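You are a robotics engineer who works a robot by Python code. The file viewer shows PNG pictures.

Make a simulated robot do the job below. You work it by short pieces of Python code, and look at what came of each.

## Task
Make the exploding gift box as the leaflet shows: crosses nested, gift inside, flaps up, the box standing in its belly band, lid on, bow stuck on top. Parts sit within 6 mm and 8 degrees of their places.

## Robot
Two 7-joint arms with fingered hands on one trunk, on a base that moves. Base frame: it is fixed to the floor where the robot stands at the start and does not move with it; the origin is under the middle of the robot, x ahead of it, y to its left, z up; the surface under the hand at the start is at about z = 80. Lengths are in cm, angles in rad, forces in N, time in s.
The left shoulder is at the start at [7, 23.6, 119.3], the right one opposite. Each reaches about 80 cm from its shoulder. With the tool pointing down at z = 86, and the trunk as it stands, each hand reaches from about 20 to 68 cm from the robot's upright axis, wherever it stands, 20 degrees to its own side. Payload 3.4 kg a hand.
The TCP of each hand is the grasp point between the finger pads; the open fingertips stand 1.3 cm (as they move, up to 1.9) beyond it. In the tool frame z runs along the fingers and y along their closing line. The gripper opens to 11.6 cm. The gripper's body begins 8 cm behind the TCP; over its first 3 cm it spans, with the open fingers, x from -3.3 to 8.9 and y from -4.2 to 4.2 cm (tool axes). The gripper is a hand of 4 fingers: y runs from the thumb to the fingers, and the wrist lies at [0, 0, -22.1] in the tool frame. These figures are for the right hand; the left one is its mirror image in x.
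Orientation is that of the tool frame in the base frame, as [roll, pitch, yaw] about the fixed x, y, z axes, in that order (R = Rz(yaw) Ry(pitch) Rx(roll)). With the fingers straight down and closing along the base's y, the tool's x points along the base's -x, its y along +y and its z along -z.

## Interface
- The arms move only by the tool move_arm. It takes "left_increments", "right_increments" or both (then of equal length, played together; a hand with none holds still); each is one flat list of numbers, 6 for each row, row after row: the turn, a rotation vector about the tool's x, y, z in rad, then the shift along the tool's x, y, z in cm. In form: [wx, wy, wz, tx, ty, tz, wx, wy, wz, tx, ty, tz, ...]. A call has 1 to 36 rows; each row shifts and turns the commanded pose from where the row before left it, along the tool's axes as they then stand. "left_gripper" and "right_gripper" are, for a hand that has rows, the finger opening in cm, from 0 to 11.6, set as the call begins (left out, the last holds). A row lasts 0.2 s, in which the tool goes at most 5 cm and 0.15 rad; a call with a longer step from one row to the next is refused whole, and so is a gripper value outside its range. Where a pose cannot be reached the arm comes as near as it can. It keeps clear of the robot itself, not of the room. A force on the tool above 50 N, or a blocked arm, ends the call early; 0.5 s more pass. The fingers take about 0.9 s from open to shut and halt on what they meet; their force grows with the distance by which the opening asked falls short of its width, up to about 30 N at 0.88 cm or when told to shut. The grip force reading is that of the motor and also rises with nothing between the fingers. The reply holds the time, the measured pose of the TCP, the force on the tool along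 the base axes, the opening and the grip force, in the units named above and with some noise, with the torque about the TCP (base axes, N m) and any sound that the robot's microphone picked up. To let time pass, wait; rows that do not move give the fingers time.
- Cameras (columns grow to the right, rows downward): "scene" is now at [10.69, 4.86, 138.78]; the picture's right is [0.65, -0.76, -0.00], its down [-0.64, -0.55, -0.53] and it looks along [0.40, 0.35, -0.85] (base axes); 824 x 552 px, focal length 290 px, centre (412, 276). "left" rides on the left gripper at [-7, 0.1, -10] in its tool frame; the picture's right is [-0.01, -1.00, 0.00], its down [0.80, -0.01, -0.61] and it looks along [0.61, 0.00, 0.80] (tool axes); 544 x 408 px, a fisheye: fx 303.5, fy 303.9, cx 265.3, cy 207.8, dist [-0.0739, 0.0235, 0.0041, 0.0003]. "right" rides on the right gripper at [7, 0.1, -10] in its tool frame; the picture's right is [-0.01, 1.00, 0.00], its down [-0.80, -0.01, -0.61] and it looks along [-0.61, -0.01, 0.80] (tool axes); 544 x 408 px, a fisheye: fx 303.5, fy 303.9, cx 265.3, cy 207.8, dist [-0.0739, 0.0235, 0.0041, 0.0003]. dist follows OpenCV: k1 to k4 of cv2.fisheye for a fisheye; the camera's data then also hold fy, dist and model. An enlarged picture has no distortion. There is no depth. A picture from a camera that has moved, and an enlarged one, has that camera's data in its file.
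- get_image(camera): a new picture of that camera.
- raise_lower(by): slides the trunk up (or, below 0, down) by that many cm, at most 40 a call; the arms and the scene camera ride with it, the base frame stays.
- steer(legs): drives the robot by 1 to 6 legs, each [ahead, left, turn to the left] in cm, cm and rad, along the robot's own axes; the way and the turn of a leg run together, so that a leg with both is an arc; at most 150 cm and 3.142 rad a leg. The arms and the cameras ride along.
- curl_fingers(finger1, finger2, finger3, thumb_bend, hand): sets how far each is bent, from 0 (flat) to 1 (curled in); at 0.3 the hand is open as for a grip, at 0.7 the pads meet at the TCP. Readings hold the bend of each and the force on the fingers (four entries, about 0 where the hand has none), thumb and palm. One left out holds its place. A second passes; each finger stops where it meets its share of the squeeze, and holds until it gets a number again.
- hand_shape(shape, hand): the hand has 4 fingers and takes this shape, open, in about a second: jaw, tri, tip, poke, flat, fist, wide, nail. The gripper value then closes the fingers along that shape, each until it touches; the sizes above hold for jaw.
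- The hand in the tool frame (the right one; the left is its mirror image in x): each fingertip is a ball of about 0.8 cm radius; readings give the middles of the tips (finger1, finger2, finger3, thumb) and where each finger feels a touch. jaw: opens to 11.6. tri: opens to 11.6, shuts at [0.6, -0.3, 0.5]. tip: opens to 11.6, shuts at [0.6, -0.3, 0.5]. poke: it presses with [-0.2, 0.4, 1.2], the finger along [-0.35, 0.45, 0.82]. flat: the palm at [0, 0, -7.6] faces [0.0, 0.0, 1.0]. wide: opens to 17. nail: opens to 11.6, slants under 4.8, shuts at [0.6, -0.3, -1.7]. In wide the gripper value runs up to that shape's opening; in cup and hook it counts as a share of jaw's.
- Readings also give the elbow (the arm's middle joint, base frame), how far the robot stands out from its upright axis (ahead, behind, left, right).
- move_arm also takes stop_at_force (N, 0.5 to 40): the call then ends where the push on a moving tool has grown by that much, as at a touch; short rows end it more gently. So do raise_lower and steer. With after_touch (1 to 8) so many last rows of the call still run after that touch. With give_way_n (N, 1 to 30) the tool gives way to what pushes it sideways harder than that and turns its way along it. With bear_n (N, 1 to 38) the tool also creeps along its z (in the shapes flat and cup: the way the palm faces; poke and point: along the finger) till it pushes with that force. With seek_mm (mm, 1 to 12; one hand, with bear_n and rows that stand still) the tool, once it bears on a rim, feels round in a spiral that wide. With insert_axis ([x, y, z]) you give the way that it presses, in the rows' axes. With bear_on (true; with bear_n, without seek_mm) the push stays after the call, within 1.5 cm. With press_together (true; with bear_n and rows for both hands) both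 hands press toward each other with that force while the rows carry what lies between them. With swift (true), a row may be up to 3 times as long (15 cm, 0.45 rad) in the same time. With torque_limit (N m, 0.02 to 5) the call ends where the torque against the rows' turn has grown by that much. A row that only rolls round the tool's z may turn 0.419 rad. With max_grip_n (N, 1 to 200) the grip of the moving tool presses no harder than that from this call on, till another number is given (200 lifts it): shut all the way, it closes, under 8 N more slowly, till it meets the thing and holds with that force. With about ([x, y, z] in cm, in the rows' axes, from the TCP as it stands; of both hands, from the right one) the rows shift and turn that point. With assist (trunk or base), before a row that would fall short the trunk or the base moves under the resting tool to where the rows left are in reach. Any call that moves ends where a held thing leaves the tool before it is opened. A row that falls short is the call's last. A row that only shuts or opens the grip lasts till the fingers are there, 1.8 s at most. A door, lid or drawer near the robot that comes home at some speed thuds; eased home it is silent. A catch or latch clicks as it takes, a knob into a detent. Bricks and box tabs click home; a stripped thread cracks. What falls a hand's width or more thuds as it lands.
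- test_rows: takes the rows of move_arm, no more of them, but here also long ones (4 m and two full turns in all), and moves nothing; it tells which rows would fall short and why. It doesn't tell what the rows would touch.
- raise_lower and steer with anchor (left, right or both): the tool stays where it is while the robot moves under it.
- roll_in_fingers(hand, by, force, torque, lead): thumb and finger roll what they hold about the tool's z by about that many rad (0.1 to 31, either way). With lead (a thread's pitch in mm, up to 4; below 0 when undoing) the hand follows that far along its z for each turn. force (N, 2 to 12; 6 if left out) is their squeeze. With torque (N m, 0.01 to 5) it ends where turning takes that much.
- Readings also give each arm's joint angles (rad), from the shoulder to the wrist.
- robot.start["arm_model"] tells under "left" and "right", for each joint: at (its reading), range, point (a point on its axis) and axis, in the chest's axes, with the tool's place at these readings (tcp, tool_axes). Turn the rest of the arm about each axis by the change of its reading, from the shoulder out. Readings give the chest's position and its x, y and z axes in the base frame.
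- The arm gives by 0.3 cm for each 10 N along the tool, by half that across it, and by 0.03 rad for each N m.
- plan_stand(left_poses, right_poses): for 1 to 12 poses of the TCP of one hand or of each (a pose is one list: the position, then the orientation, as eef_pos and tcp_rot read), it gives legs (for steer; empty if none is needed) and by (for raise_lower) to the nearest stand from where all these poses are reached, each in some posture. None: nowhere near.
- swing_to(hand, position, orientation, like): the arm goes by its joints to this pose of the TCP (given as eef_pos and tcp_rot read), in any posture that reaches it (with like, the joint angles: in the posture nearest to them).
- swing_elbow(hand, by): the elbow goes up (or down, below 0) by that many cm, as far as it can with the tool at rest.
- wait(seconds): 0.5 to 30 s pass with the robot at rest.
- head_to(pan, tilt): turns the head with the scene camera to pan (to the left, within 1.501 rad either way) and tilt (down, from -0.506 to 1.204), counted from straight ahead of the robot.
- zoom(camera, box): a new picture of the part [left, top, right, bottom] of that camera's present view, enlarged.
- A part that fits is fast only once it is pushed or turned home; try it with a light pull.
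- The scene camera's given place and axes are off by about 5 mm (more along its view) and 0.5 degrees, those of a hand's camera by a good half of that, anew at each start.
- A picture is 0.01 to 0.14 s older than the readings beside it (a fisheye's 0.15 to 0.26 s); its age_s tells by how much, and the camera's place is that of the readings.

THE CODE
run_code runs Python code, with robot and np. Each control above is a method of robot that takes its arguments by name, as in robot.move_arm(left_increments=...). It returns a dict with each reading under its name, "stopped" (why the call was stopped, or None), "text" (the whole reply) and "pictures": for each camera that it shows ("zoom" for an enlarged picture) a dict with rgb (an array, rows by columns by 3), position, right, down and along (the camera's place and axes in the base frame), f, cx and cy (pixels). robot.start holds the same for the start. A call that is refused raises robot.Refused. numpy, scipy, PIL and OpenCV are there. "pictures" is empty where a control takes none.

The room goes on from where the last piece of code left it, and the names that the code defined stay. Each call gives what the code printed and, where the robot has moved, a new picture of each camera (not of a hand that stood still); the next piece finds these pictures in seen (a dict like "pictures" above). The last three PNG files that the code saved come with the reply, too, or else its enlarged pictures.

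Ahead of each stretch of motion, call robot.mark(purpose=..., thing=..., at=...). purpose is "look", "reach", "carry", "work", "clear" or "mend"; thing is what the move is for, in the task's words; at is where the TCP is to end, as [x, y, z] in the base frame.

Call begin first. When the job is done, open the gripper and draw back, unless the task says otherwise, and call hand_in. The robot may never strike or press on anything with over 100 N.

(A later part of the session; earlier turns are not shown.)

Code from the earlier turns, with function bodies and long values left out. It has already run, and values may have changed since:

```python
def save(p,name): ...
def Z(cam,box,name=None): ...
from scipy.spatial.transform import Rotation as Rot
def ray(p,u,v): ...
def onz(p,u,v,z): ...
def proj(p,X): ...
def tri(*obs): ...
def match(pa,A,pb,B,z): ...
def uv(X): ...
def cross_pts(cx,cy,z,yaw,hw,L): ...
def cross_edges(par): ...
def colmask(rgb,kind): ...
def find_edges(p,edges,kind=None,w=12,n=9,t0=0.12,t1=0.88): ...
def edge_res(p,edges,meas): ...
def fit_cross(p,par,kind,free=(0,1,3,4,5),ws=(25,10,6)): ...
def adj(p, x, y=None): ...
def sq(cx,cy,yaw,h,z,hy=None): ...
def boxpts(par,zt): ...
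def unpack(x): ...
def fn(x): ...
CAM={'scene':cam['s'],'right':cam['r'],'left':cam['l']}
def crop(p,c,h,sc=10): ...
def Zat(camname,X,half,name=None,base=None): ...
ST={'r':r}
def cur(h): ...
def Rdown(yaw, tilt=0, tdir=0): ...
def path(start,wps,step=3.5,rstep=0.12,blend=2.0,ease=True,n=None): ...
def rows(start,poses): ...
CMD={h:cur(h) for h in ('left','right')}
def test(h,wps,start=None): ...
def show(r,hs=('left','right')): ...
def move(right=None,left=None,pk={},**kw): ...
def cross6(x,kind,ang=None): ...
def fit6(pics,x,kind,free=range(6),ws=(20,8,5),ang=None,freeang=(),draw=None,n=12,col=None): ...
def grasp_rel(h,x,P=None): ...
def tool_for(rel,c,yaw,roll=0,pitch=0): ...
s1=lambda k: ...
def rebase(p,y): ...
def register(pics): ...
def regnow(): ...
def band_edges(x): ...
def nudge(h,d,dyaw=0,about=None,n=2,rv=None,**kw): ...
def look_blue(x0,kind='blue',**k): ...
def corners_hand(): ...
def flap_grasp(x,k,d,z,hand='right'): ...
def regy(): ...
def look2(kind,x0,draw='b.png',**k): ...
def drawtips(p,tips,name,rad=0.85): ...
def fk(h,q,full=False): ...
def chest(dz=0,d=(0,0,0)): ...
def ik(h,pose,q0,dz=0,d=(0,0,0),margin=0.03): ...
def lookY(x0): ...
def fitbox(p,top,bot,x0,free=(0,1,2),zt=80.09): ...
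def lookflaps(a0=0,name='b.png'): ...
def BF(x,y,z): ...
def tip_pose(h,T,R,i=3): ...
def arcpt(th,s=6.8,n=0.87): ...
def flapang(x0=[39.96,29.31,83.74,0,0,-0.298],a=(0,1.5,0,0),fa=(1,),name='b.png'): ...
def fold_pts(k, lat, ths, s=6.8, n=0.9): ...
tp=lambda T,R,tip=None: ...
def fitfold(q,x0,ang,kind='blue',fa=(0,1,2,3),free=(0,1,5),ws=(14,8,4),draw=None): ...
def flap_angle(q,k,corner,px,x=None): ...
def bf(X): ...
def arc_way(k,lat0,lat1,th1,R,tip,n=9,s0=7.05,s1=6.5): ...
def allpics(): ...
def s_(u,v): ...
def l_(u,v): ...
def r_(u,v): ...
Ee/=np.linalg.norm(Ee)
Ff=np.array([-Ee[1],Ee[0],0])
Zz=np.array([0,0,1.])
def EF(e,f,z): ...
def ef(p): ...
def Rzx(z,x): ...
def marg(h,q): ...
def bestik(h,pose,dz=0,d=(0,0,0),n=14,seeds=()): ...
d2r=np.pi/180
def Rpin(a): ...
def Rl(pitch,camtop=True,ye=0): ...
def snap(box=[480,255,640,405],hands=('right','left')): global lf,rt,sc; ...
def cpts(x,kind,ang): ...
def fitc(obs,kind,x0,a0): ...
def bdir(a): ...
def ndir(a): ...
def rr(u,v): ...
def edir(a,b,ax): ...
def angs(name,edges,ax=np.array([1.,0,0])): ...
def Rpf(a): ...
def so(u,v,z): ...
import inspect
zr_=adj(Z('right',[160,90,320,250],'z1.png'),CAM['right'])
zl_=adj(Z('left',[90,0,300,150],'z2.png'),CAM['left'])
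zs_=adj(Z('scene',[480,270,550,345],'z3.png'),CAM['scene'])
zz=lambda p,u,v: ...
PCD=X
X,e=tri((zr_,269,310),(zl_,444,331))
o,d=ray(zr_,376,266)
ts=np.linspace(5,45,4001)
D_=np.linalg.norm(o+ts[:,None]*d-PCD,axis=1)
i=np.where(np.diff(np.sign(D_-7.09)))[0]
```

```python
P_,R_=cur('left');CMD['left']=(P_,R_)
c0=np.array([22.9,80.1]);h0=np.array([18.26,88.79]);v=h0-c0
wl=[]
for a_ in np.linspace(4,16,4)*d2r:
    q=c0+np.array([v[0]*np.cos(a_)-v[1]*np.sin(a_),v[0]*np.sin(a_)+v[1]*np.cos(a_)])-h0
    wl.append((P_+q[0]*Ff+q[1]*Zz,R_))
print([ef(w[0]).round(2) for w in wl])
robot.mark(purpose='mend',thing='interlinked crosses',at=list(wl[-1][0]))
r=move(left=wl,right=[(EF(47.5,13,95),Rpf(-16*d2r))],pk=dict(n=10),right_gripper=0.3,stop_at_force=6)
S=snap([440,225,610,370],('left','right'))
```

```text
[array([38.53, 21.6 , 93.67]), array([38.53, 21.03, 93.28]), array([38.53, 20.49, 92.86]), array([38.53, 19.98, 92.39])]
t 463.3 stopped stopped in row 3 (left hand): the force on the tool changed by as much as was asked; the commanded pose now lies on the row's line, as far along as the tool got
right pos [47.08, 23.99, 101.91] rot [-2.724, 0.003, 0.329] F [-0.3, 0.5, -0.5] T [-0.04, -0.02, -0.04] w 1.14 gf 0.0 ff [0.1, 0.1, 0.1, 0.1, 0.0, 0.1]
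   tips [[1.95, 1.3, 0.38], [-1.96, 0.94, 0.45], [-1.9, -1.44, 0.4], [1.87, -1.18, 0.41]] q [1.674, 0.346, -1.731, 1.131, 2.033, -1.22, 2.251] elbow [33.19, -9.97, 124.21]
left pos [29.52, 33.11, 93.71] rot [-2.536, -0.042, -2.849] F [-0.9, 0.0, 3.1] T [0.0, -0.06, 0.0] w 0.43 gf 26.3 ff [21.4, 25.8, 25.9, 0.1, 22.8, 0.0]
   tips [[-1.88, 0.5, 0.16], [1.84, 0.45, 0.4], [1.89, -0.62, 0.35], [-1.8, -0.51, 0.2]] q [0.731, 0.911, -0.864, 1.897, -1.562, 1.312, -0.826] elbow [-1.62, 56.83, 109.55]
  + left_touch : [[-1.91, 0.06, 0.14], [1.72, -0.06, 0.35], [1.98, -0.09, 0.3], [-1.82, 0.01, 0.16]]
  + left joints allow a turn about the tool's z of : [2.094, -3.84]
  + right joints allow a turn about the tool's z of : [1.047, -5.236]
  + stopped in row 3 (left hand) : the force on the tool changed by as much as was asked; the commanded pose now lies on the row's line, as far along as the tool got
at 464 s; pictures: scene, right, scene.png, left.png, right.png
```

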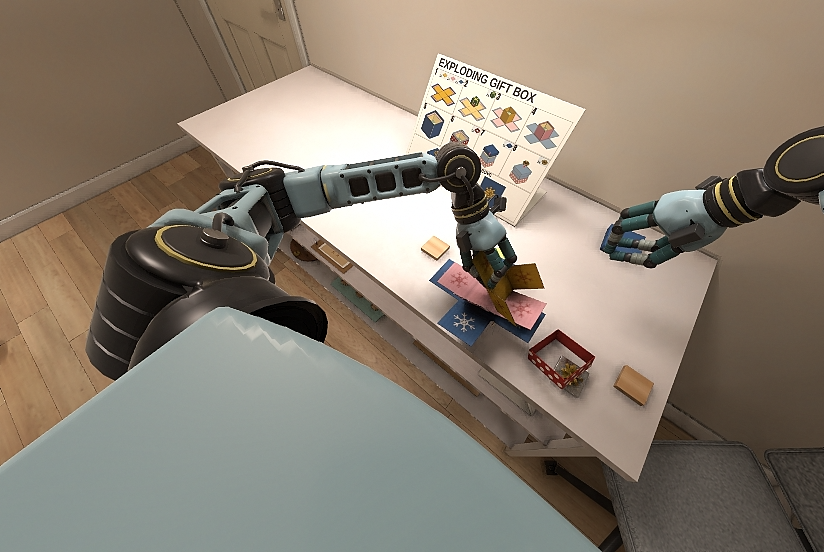

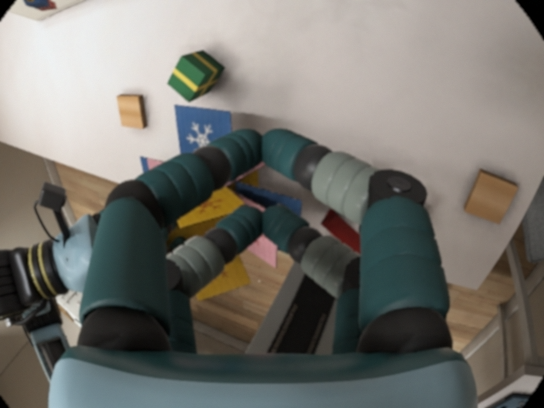

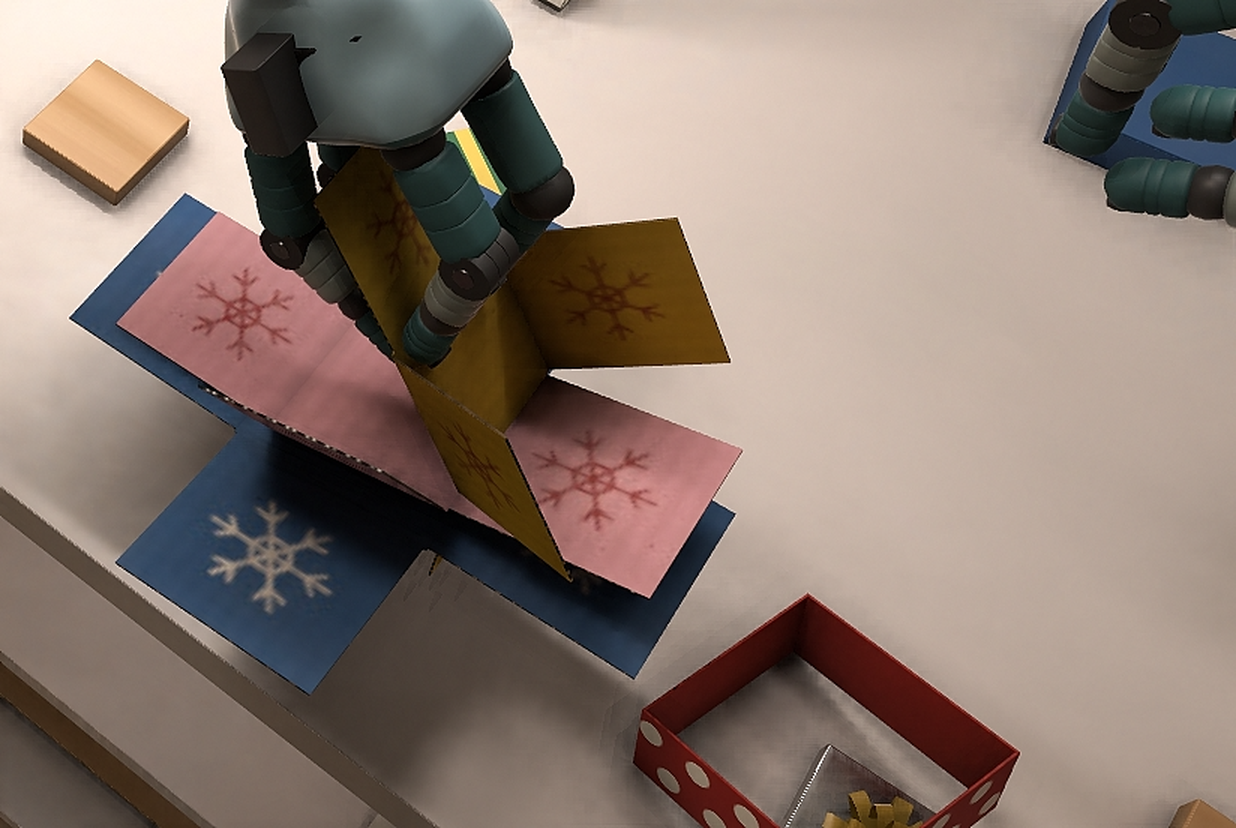

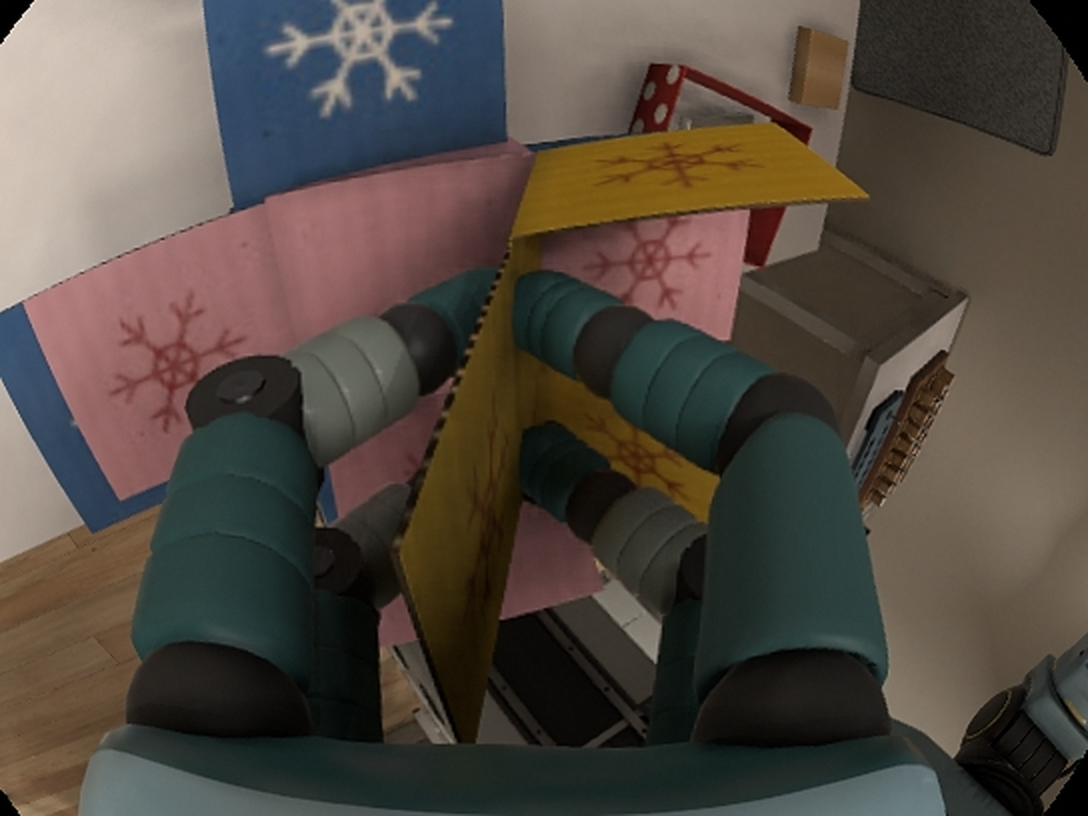

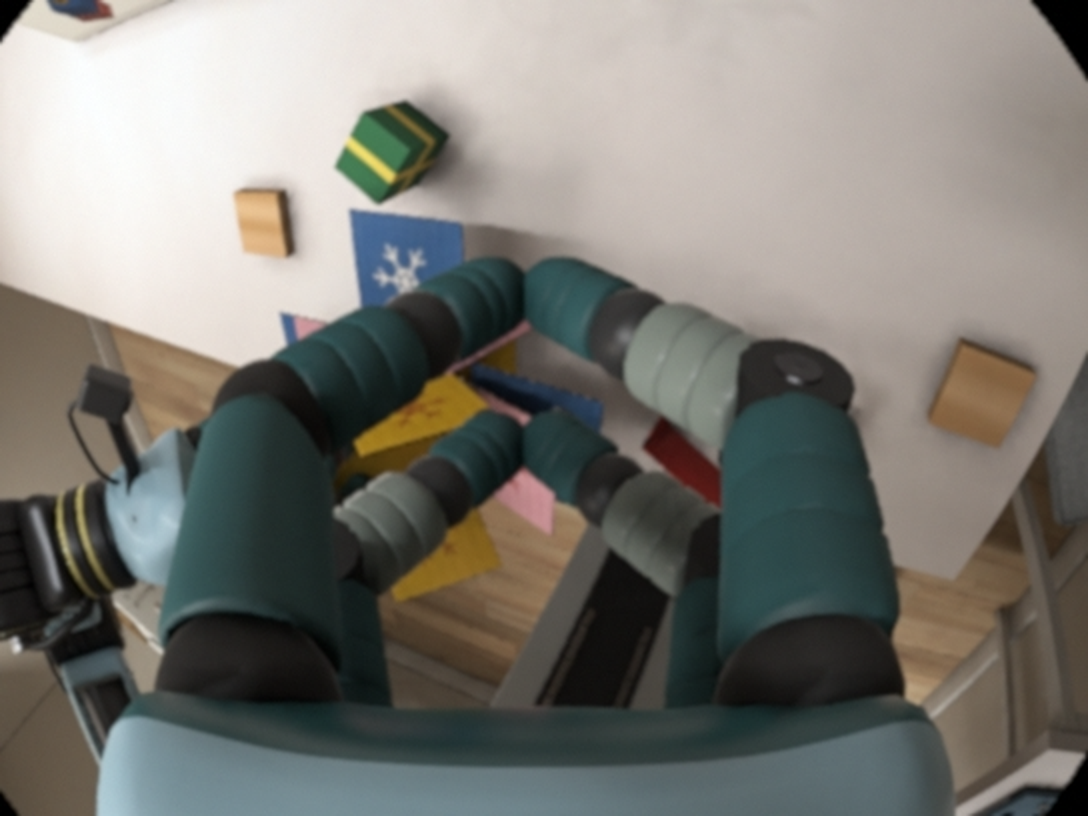

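```python
def one(p,u,v,e_):
    o,d=ray(p,u,v);t=(e_-o@Ee)/(d@Ee);return ef(o+t*d).round(2)
for e_ in (35.3,35.6,35.9): print('Y2 tip B',one(zs_,235,406,e_))
for (u,v) in ((341,292),(341,330)):
  for e_ in (41.5,39,36): print('Y2 tip edge',one(zr_,u,v,e_))
for nm,ob in dict(P2B=(s_(650,598),r_(552,533)),B2D=(s_(735,514),r_(602,401)),BAD=(s_(186,194),r_(280,313))).items():
    X,e=tri(*ob);print(nm,ef(X).round(2),e)
zs2=adj(Z('scene',[485,285,520,315],'z3.png'),CAM['scene'])
zr2=adj(Z('right',[220,140,290,210],'z1.png'),CAM['right'])
```

```text
Y2 tip B [35.3  17.57 83.05]
Y2 tip B [35.6  17.59 82.46]
Y2 tip B [35.9  17.61 81.86]
Y2 tip edge [41.5  16.52 84.51]
Y2 tip edge [39.   18.4  80.75]
Y2 tip edge [36.   20.66 76.23]
Y2 tip edge [41.5  15.35 86.91]
Y2 tip edge [39.   17.07 83.47]
Y2 tip edge [36.   19.14 79.34]
P2B [34.98 11.21 91.37] [0.02, 0.02]
B2D [41.7  10.08 87.99] [0.04, 0.04]
BAD [41.46 33.51 86.49] [0.05, 0.05]
at 469 s; pictures: z3.png, z1.png
```

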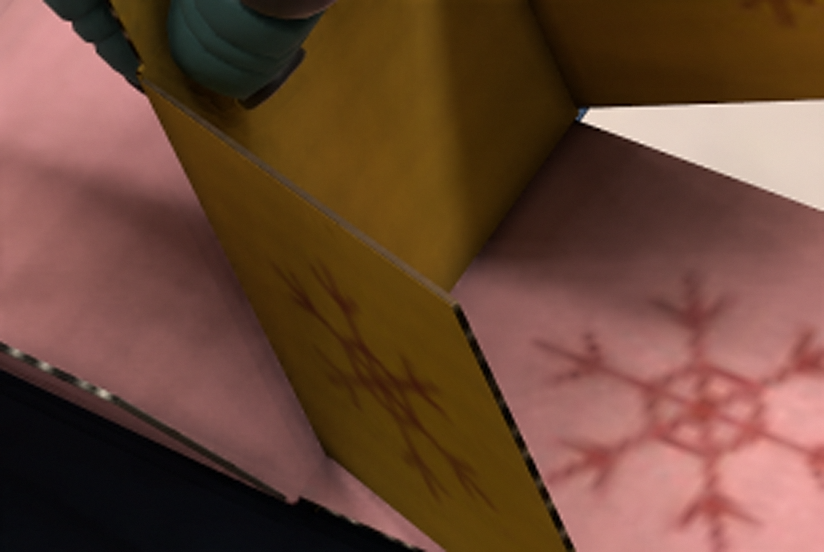

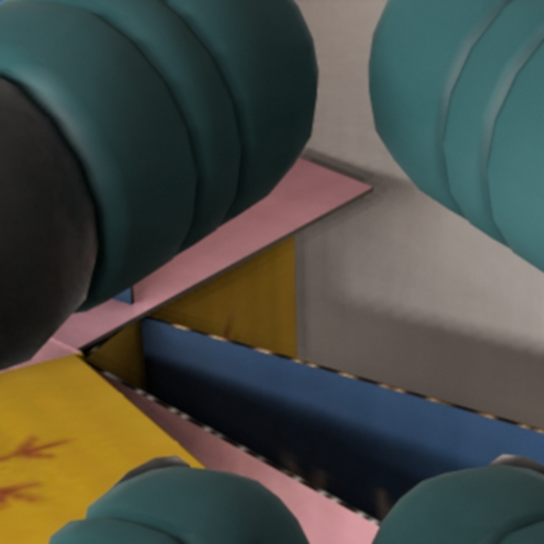

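```python
P_,R_=cur('left');CMD['left']=(P_,R_);CMD['right']=cur('right')
c3=EF(41.5,22.7,80.0)
wl=[]
for a_ in np.linspace(4,15,4)*d2r:
    Q=Rot.from_rotvec(Ee*a_).as_matrix()
    wl.append((c3+Q@(P_-c3),Q@R_))
print([ef(w[0]).round(2) for w in wl])
test('left',wl)
robot.mark(purpose='mend',thing='interlinked crosses',at=list(wl[-1][0]))
r=move(left=wl,right=[(EF(48.5,11,97),Rpf(-18*d2r))],pk=dict(n=10),stop_at_force=14)
S=snap([440,225,610,370],('left','right'))
```

```text
[array([38.57, 20.96, 93.62]), array([38.57, 20.1 , 93.48]), array([38.57, 19.24, 93.29]), array([38.57, 18.4 , 93.04])]
every row is in reach
left fingertips at the last pose, as now bent (base frame): [[32.4, 30.9, 92.6], [28.8, 29.6, 92.7], [29.1, 28.7, 93.1], [32.6, 29.9, 93.0]]
t 476.8 stopped None
right pos [42.42, 25.98, 96.9] rot [-2.835, 0.0, 0.33] F [0.2, 0.1, 0.0] T [0.02, 0.0, -0.01] w 0.28 gf 0.1 ff [0.0, 0.1, 0.1, 0.1, 0.1, 0.0]
   tips [[1.93, 1.0, 0.45], [-1.89, 0.99, 0.48], [-1.91, -1.02, 0.48], [1.92, -0.93, 0.39]] q [1.653, 0.284, -1.813, 1.278, 1.908, -1.138, 2.457] elbow [32.67, -8.38, 123.42]
left pos [30.66, 30.02, 93.06] rot [-2.791, -0.051, -2.835] F [-0.3, -0.3, 1.3] T [0.01, 0.01, 0.0] w 0.47 gf 25.9 ff [20.4, 25.3, 25.0, 0.0, 21.2, 0.0]
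   tips [[-1.88, 0.5, 0.16], [1.84, 0.45, 0.4], [1.89, -0.62, 0.35], [-1.8, -0.51, 0.2]] q [0.901, 0.71, -1.026, 1.874, -1.796, 1.503, -0.569] elbow [4.22, 54.19, 109.22]
  + left_touch : [[-1.9, 0.05, 0.21], [1.82, -0.02, 0.41], [1.88, -0.14, 0.23], [-1.7, -0.08, 0.27]]
  + left joints allow a turn about the tool's z of : [2.443, -3.84]
  + right joints allow a turn about the tool's z of : [0.524, -5.411]
at 478 s; pictures: scene, right, left, scene.png, left.png, right.png
```

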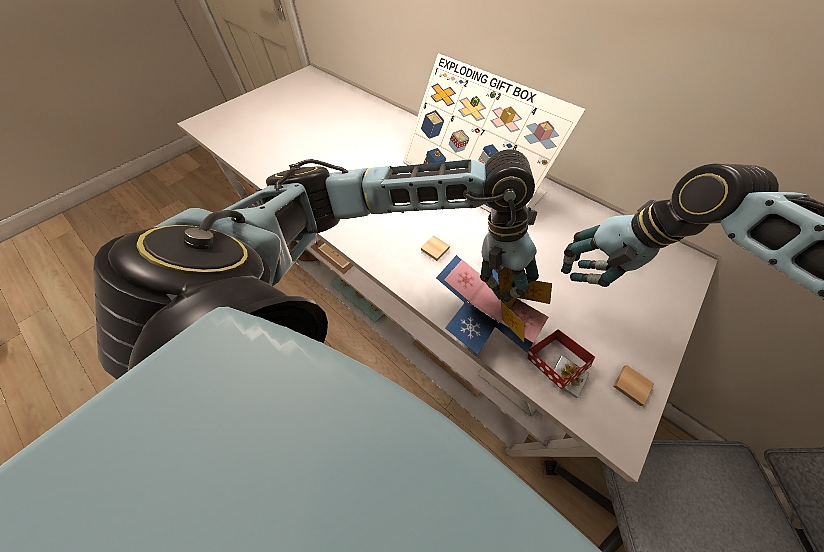

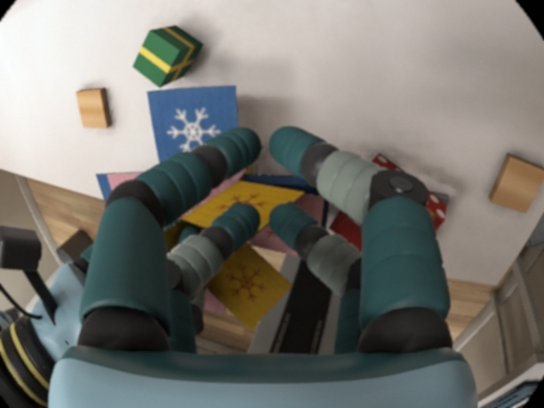

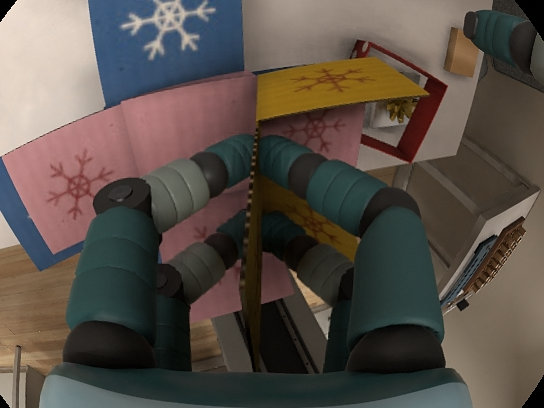

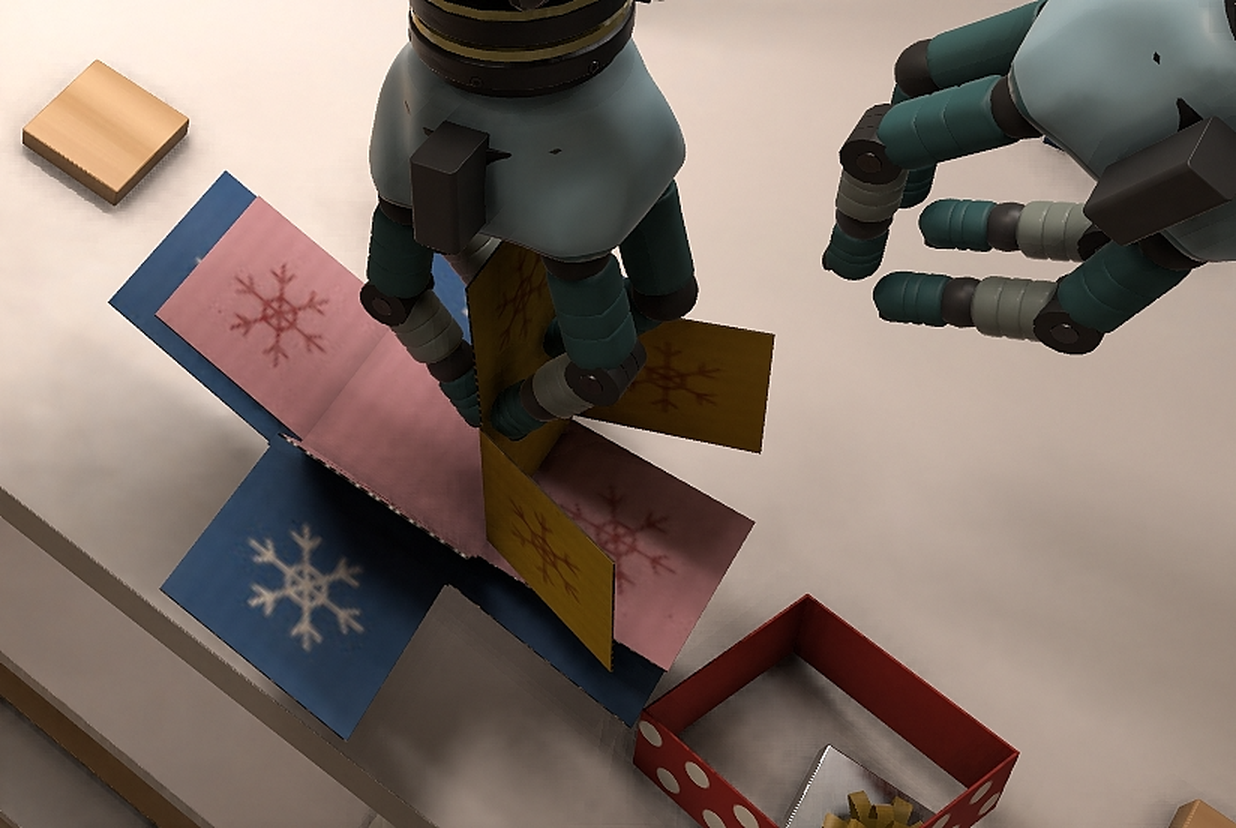

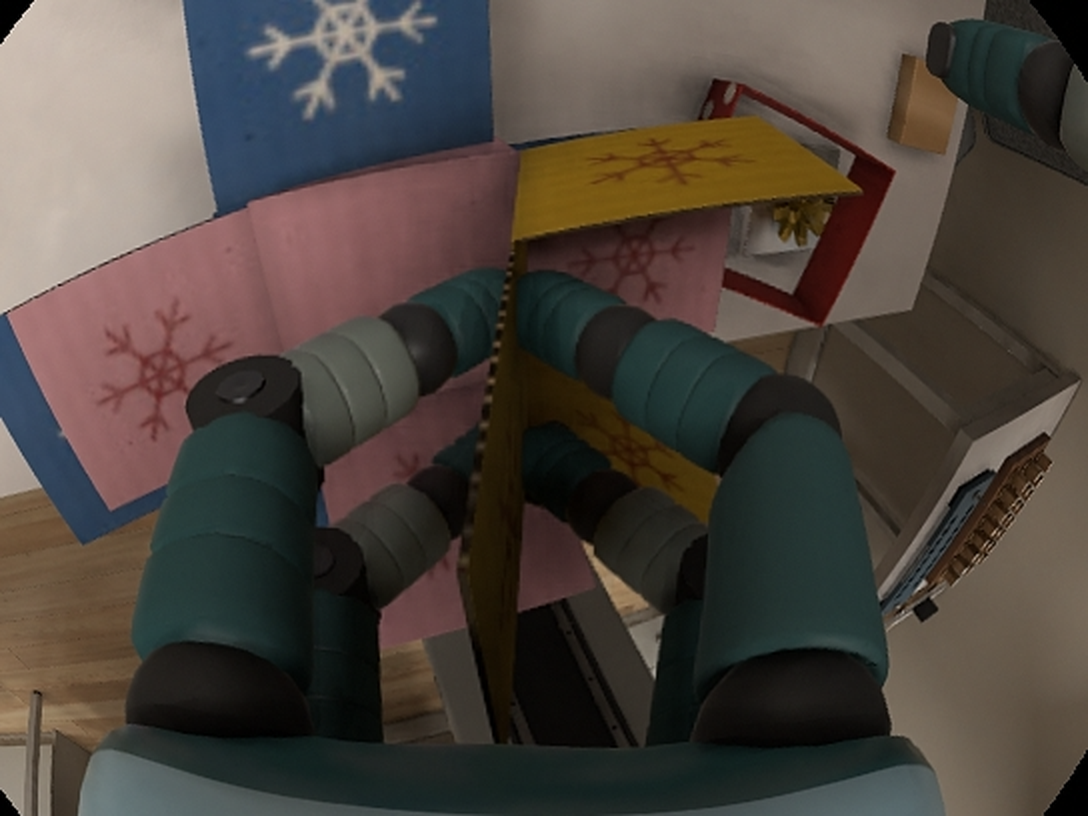

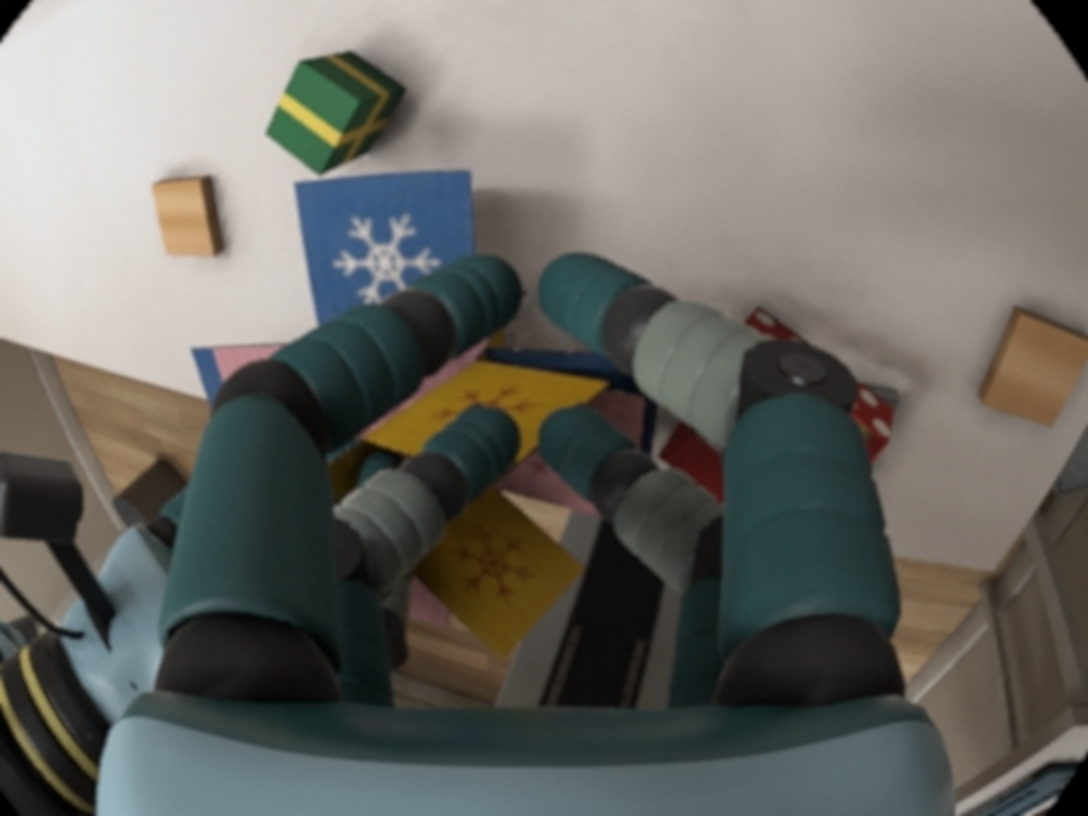

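```python
for nm,ob in dict(PAtipD=(s_(258,196),r_(213,348),l_(8,313)),BAtipD=(s_(226,171),r_(193,348)),YDtipC=(s_(761,452),r_(607,381),l_(756,117)),YDtipA=(s_(774,335),l_(862,192)),
  PCD=(s_(574,418),l_(518,152),r_(476,361)),P2B=(s_(668,670),r_(628,521)),BBtipA=(s_(161,589),)*1).items():
    if len(ob)>1: X,e=tri(*ob);print(nm,ef(X).round(2),e)
for z_ in (85,85.5,86,86.5,87,87.5):
    print(z_,'BDtipC',ef(onz(*r_(470,171),z_)).round(2),'BDtipA',ef(onz(*r_(296,183),z_)).round(2),'BDhC',ef(onz(*l_(493,141),z_)).round(2),'BDhA',ef(onz(*l_(218,217),z_)).round(2),'PAD',ef(onz(*l_(247,201),z_)).round(2))
```

```text
PAtipD [41.59 30.43 88.99] [0.08, 0.1, 0.14]
BAtipD [41.49 31.97 89.31] [0.1, 0.1]
YDtipC [43.52 10.62 89.36] [0.05, 0.07, 0.08]
YDtipA [43.6  12.74 95.04] [0.08, 0.08]
PCD [41.98 16.46 87.18] [0.12, 0.17, 0.11]
P2B [35.11  9.25 87.86] [0.0, 0.0]
85 BDtipC [49.39 17.24 85.  ] BDtipA [48.82 26.19 85.  ] BDhC [41.87 16.65 85.  ] BDhA [41.09 24.89 85.  ] PAD [41.35 23.95 85.  ]
85.5 BDtipC [49.53 17.03 85.5 ] BDtipA [48.97 25.77 85.5 ] BDhC [42.  16.8 85.5] BDhA [41.25 24.8  85.5 ] PAD [41.49 23.88 85.5 ]
86 BDtipC [49.67 16.81 86.  ] BDtipA [49.12 25.35 86.  ] BDhC [42.13 16.95 86.  ] BDhA [41.4 24.7 86. ] PAD [41.64 23.81 86.  ]
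86.5 BDtipC [49.8 16.6 86.5] BDtipA [49.27 24.93 86.5 ] BDhC [42.26 17.1  86.5 ] BDhA [41.55 24.6  86.5 ] PAD [41.79 23.74 86.5 ]
87 BDtipC [49.94 16.38 87.  ] BDtipA [49.42 24.51 87.  ] BDhC [42.39 17.25 87.  ] BDhA [41.71 24.51 87.  ] PAD [41.93 23.67 87.  ]
87.5 BDtipC [50.08 16.16 87.5 ] BDtipA [49.57 24.08 87.5 ] BDhC [42.52 17.4  87.5 ] BDhA [41.86 24.41 87.5 ] PAD [42.08 23.61 87.5 ]
at 478 s; pictures: none, as the robot has not moved
```

```python
robot.mark(purpose='mend',thing='blue cross',at=list(EF(45,18.6,86.8)))
r=robot.curl_fingers(finger1=0.92,finger2=0.69,finger3=0.69,thumb_bend=0.92,hand='right');ST['r']=r;show(r,('right',))
Rpr=Rot.from_rotvec(Ff*5*d2r).as_matrix()@Rpf(-16*d2r)
print('z axis',ef(Rpr[:,2]).round(3),'x',ef(Rpr[:,0]).round(3))
T=np.array(r['right_fingertips']);mid=(T[1]+T[2])/2
def presspose(e_,f_,z_,R): return EF(e_,f_,z_)-R@mid
PP=presspose(43.25,18.7,86.8,Rpr);print(ef(PP).round(2),[ef(PP+Rpr@t).round(2) for t in T])
CMD['right']=cur('right')
test('right',[(PP+1.8*Ee-1.5*Ff+3.5*Zz,Rpr),(PP,Rpr),(PP-5.5*Zz,Rpr)])
```

```text
t 479.2 stopped None
right pos [42.45, 25.95, 96.9] rot [-2.833, 0.0, 0.33] F [-0.1, 1.1, -0.1] T [0.02, -0.03, 0.0] w 0.0 gf 0.1 ff [0.0, 0.0, 0.1, 0.1, 0.0, 0.1]
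   tips [[1.83, 1.26, 0.48], [-1.89, 0.99, 0.48], [-1.91, -1.02, 0.48], [1.92, 0.39, -0.31]] q [1.653, 0.284, -1.813, 1.276, 1.908, -1.138, 2.456] elbow [32.67, -8.38, 123.42]
  + left_mean force : [-0.07, -0.5, 3.2]
  + left_touch : [[-1.84, -0.07, 0.23], [1.78, -0.2, 0.38], [1.94, -0.3, 0.09], [-1.79, -0.31, 0.12]]
  + right_mean force : [-0.16, -0.02, -0.23]
z axis [-0.08  0.28 -0.96] x [ 1.    0.   -0.09]
[45.18 18.55 87.09] [array([46.94, 17.47, 86.12]), array([43.24, 17.73, 86.52]), array([43.26, 19.67, 87.08]), array([47.11, 18.09, 87.11])]
every row is in reach
right fingertips at the last pose, as now bent (base frame): [[39.0, 31.6, 80.7], [35.3, 30.8, 81.1], [34.7, 32.5, 81.6], [38.8, 32.2, 81.7]]
at 480 s; pictures: scene
```

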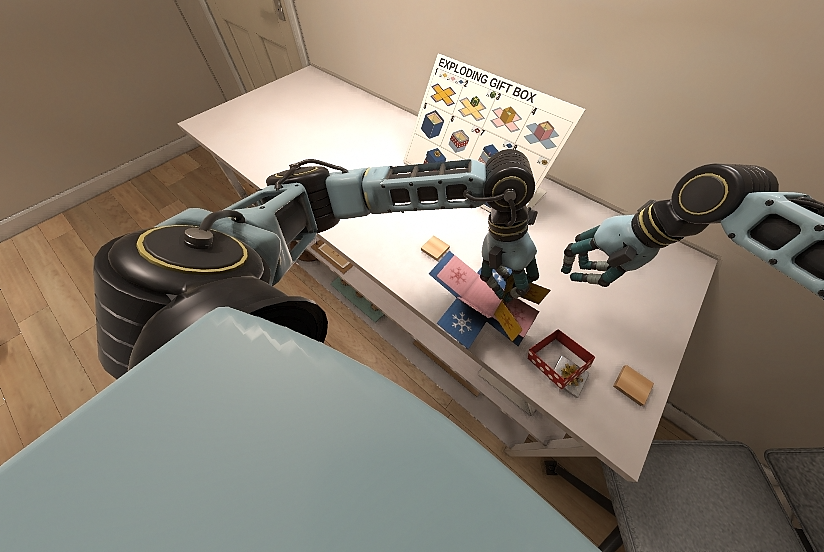

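```python
print(r['text'])
S=snap([440,225,610,370],('left','right'))
```

```text
clock: 479.2
left_eef_pos: [30.68, 30.01, 93.09]
left_tcp_rot: [-2.794, -0.049, -2.836]
left_force: [0.9, -0.6, 1.5]
left_mean force: [-0.07, -0.5, 3.2]
left_torque: [0.14, -0.04, 0.03]
left_grip_width: 0.54
left_gripper_force: 25.5
left_shape: jaw
left_bend: [0.73, 0.73, 0.7, 0.68]
left_finger forces: [21.6, 26.1, 25.4, 0.0, 22.4, 0.0]
left_fingertips: [[-1.88, 0.47, 0.14], [1.86, 0.22, 0.32], [1.87, -0.76, 0.46], [-1.8, -0.67, 0.23]]
left_touch: [[-1.84, -0.07, 0.23], [1.78, -0.2, 0.38], [1.94, -0.3, 0.09], [-1.79, -0.31, 0.12]]
left_joint angles: [0.902, 0.709, -1.026, 1.874, -1.798, 1.504, -0.567]
left_elbow: [4.07, 54.1, 109.34]
right_eef_pos: [42.45, 25.95, 96.9]
right_tcp_rot: [-2.833, 0.0, 0.33]
right_force: [-0.1, 1.1, -0.1]
right_mean force: [-0.16, -0.02, -0.23]
right_torque: [0.02, -0.03, 0.0]
right_grip_width: 0.0
right_gripper_force: 0.1
right_shape: fingers
right_bend: [0.67, 0.69, 0.69, 0.82]
right_finger forces: [0.0, 0.0, 0.1, 0.1, 0.0, 0.1]
right_fingertips: [[1.83, 1.26, 0.48], [-1.89, 0.99, 0.48], [-1.91, -1.02, 0.48], [1.92, 0.39, -0.31]]
right_joint angles: [1.653, 0.284, -1.813, 1.276, 1.908, -1.138, 2.456]
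right_elbow: [32.67, -8.38, 123.42]
trunk travel left (down, up): [-72.6, 21.4]
robot x, y, heading: [-8.09, 9.0, 0.307]
stands out: [63.1, 26.3, 47.0, 35.8]
chest position: [-7.88, 8.7, 121.82]
chest axes: [[0.9532, 0.3024, -0.003], [-0.3024, 0.9532, -0.0004], [0.0028, 0.0013, 1.0]]
head pan, tilt: [0.71, 1.007]
at 484 s; pictures: scene.png, left.png, right.png
```

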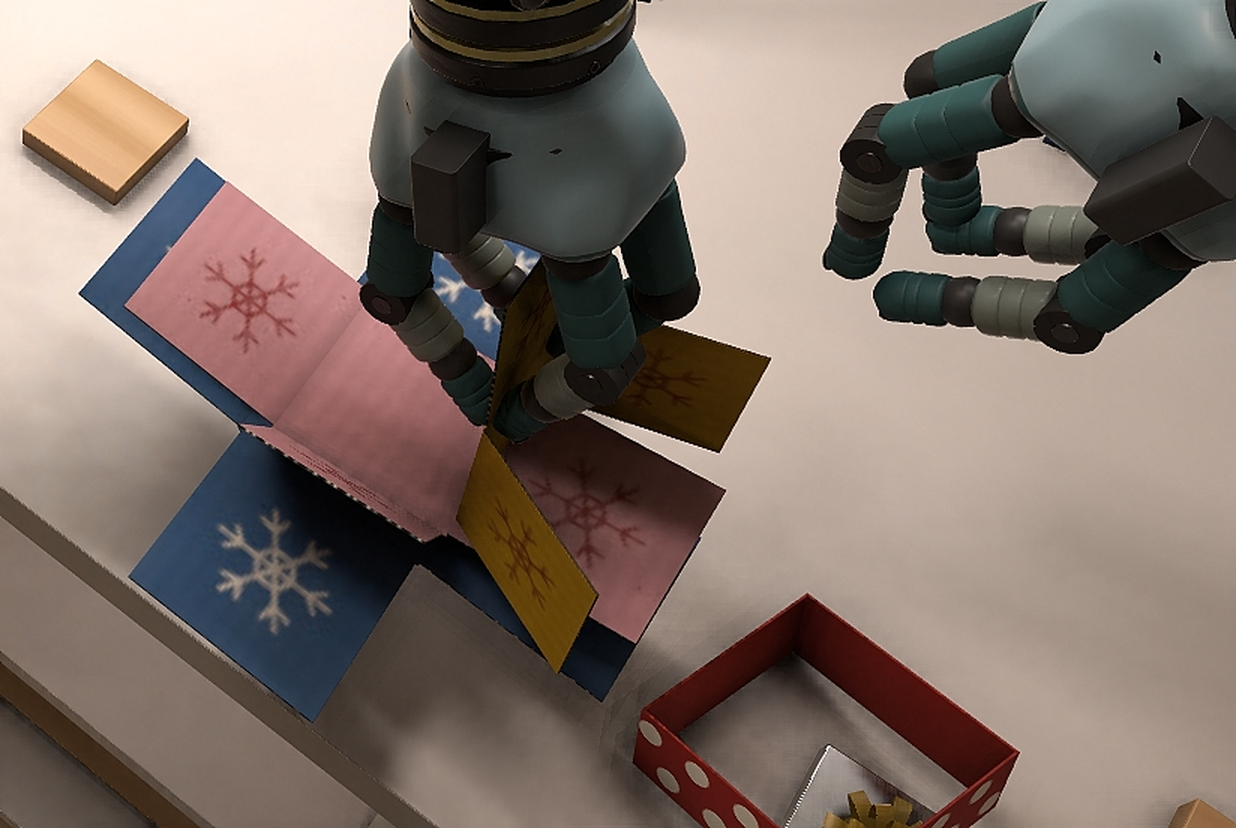

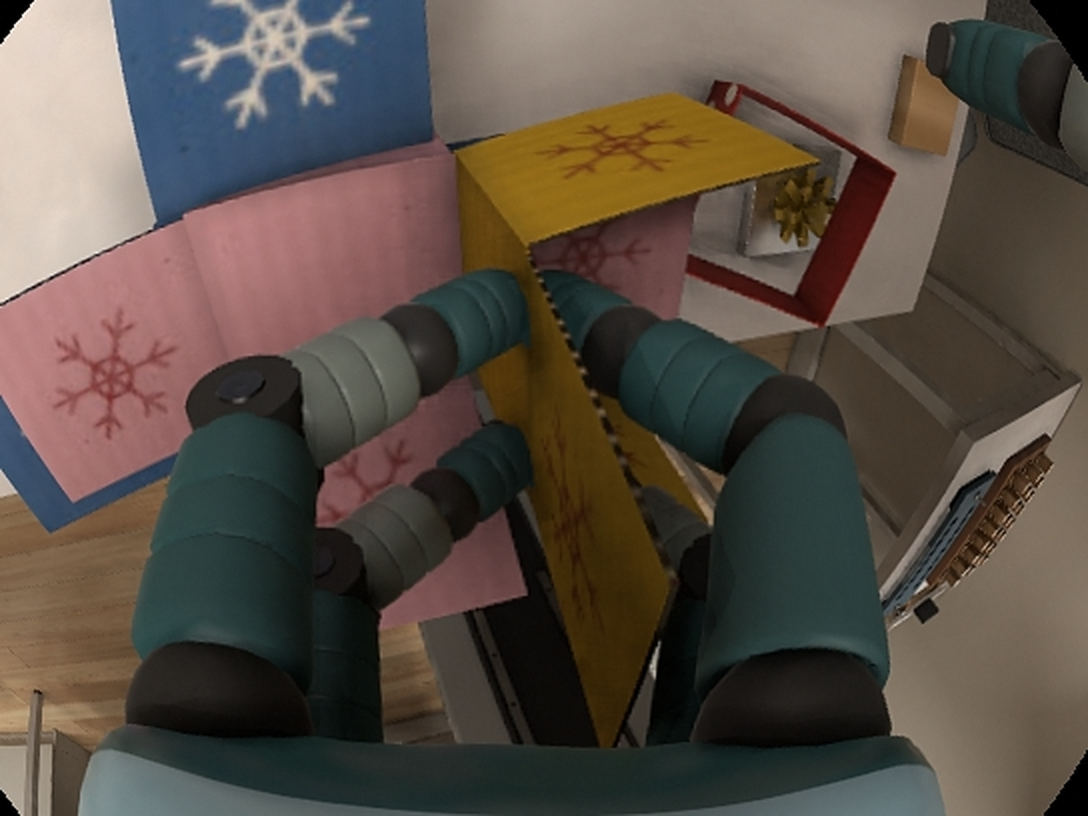

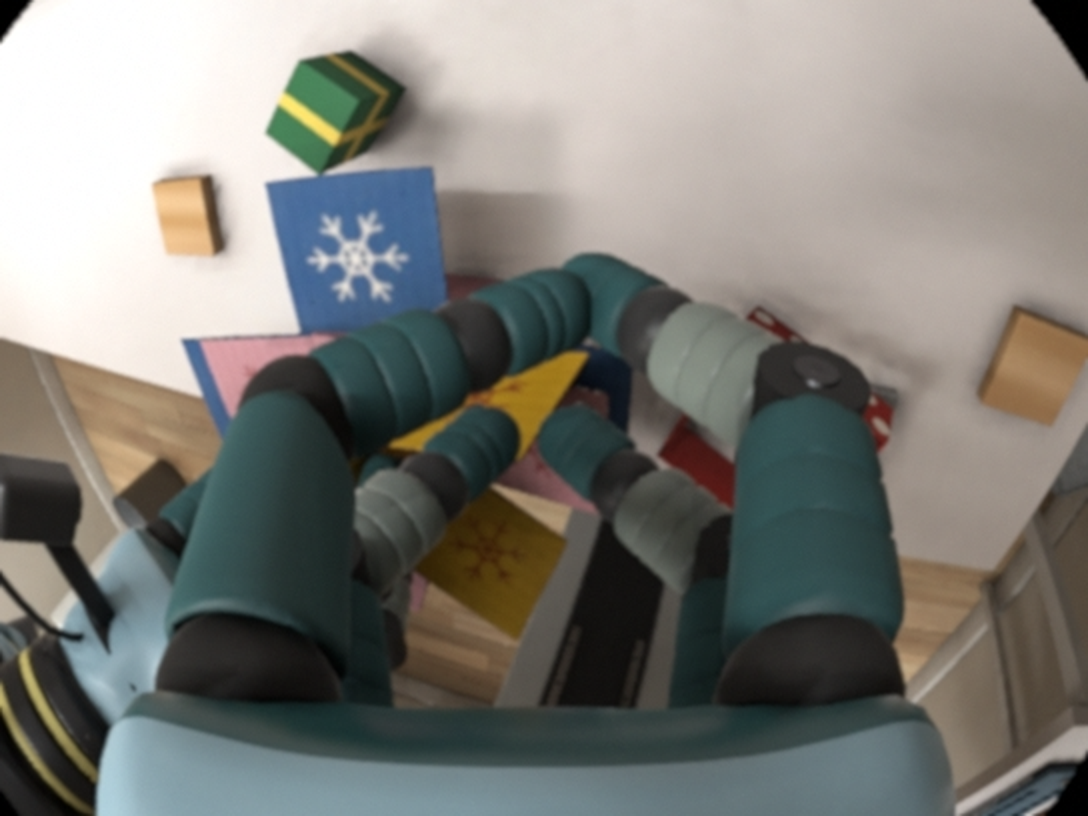

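```python
r=robot.curl_fingers(finger1=0.9,thumb_bend=0.42,hand='right');ST['r']=r;show(r,('right',));print(r['right_bend'],r['left_mean force'])
S=snap([440,225,610,370],('left','right'))
```

```text
t 489.8 stopped None
right pos [42.37, 25.92, 96.95] rot [-2.833, -0.001, 0.33] F [0.4, -0.6, 0.3] T [0.0, -0.02, 0.02] w 2.52 gf 0.0 ff [0.1, 0.0, 0.0, 0.1, 0.0, 0.0]
   tips [[1.85, -1.66, -1.95], [-1.89, 0.99, 0.48], [-1.91, -1.02, 0.48], [1.91, -4.76, 0.5]] q [1.653, 0.284, -1.813, 1.274, 1.908, -1.14, 2.454] elbow [32.78, -8.38, 123.45]
  + left_mean force : [-0.41, -0.98, 4.84]
  + left_touch : [[-1.91, -0.05, 0.35], [1.83, 0.09, 0.52], [1.95, -0.17, 0.16], [-1.78, -0.07, 0.01]]
  + right_mean force : [0.08, -0.24, 0.13]
[0.87, 0.69, 0.69, 0.42] [-0.41, -0.98, 4.84]
at 491 s; pictures: scene, right, scene.png, left.png, right.png
```

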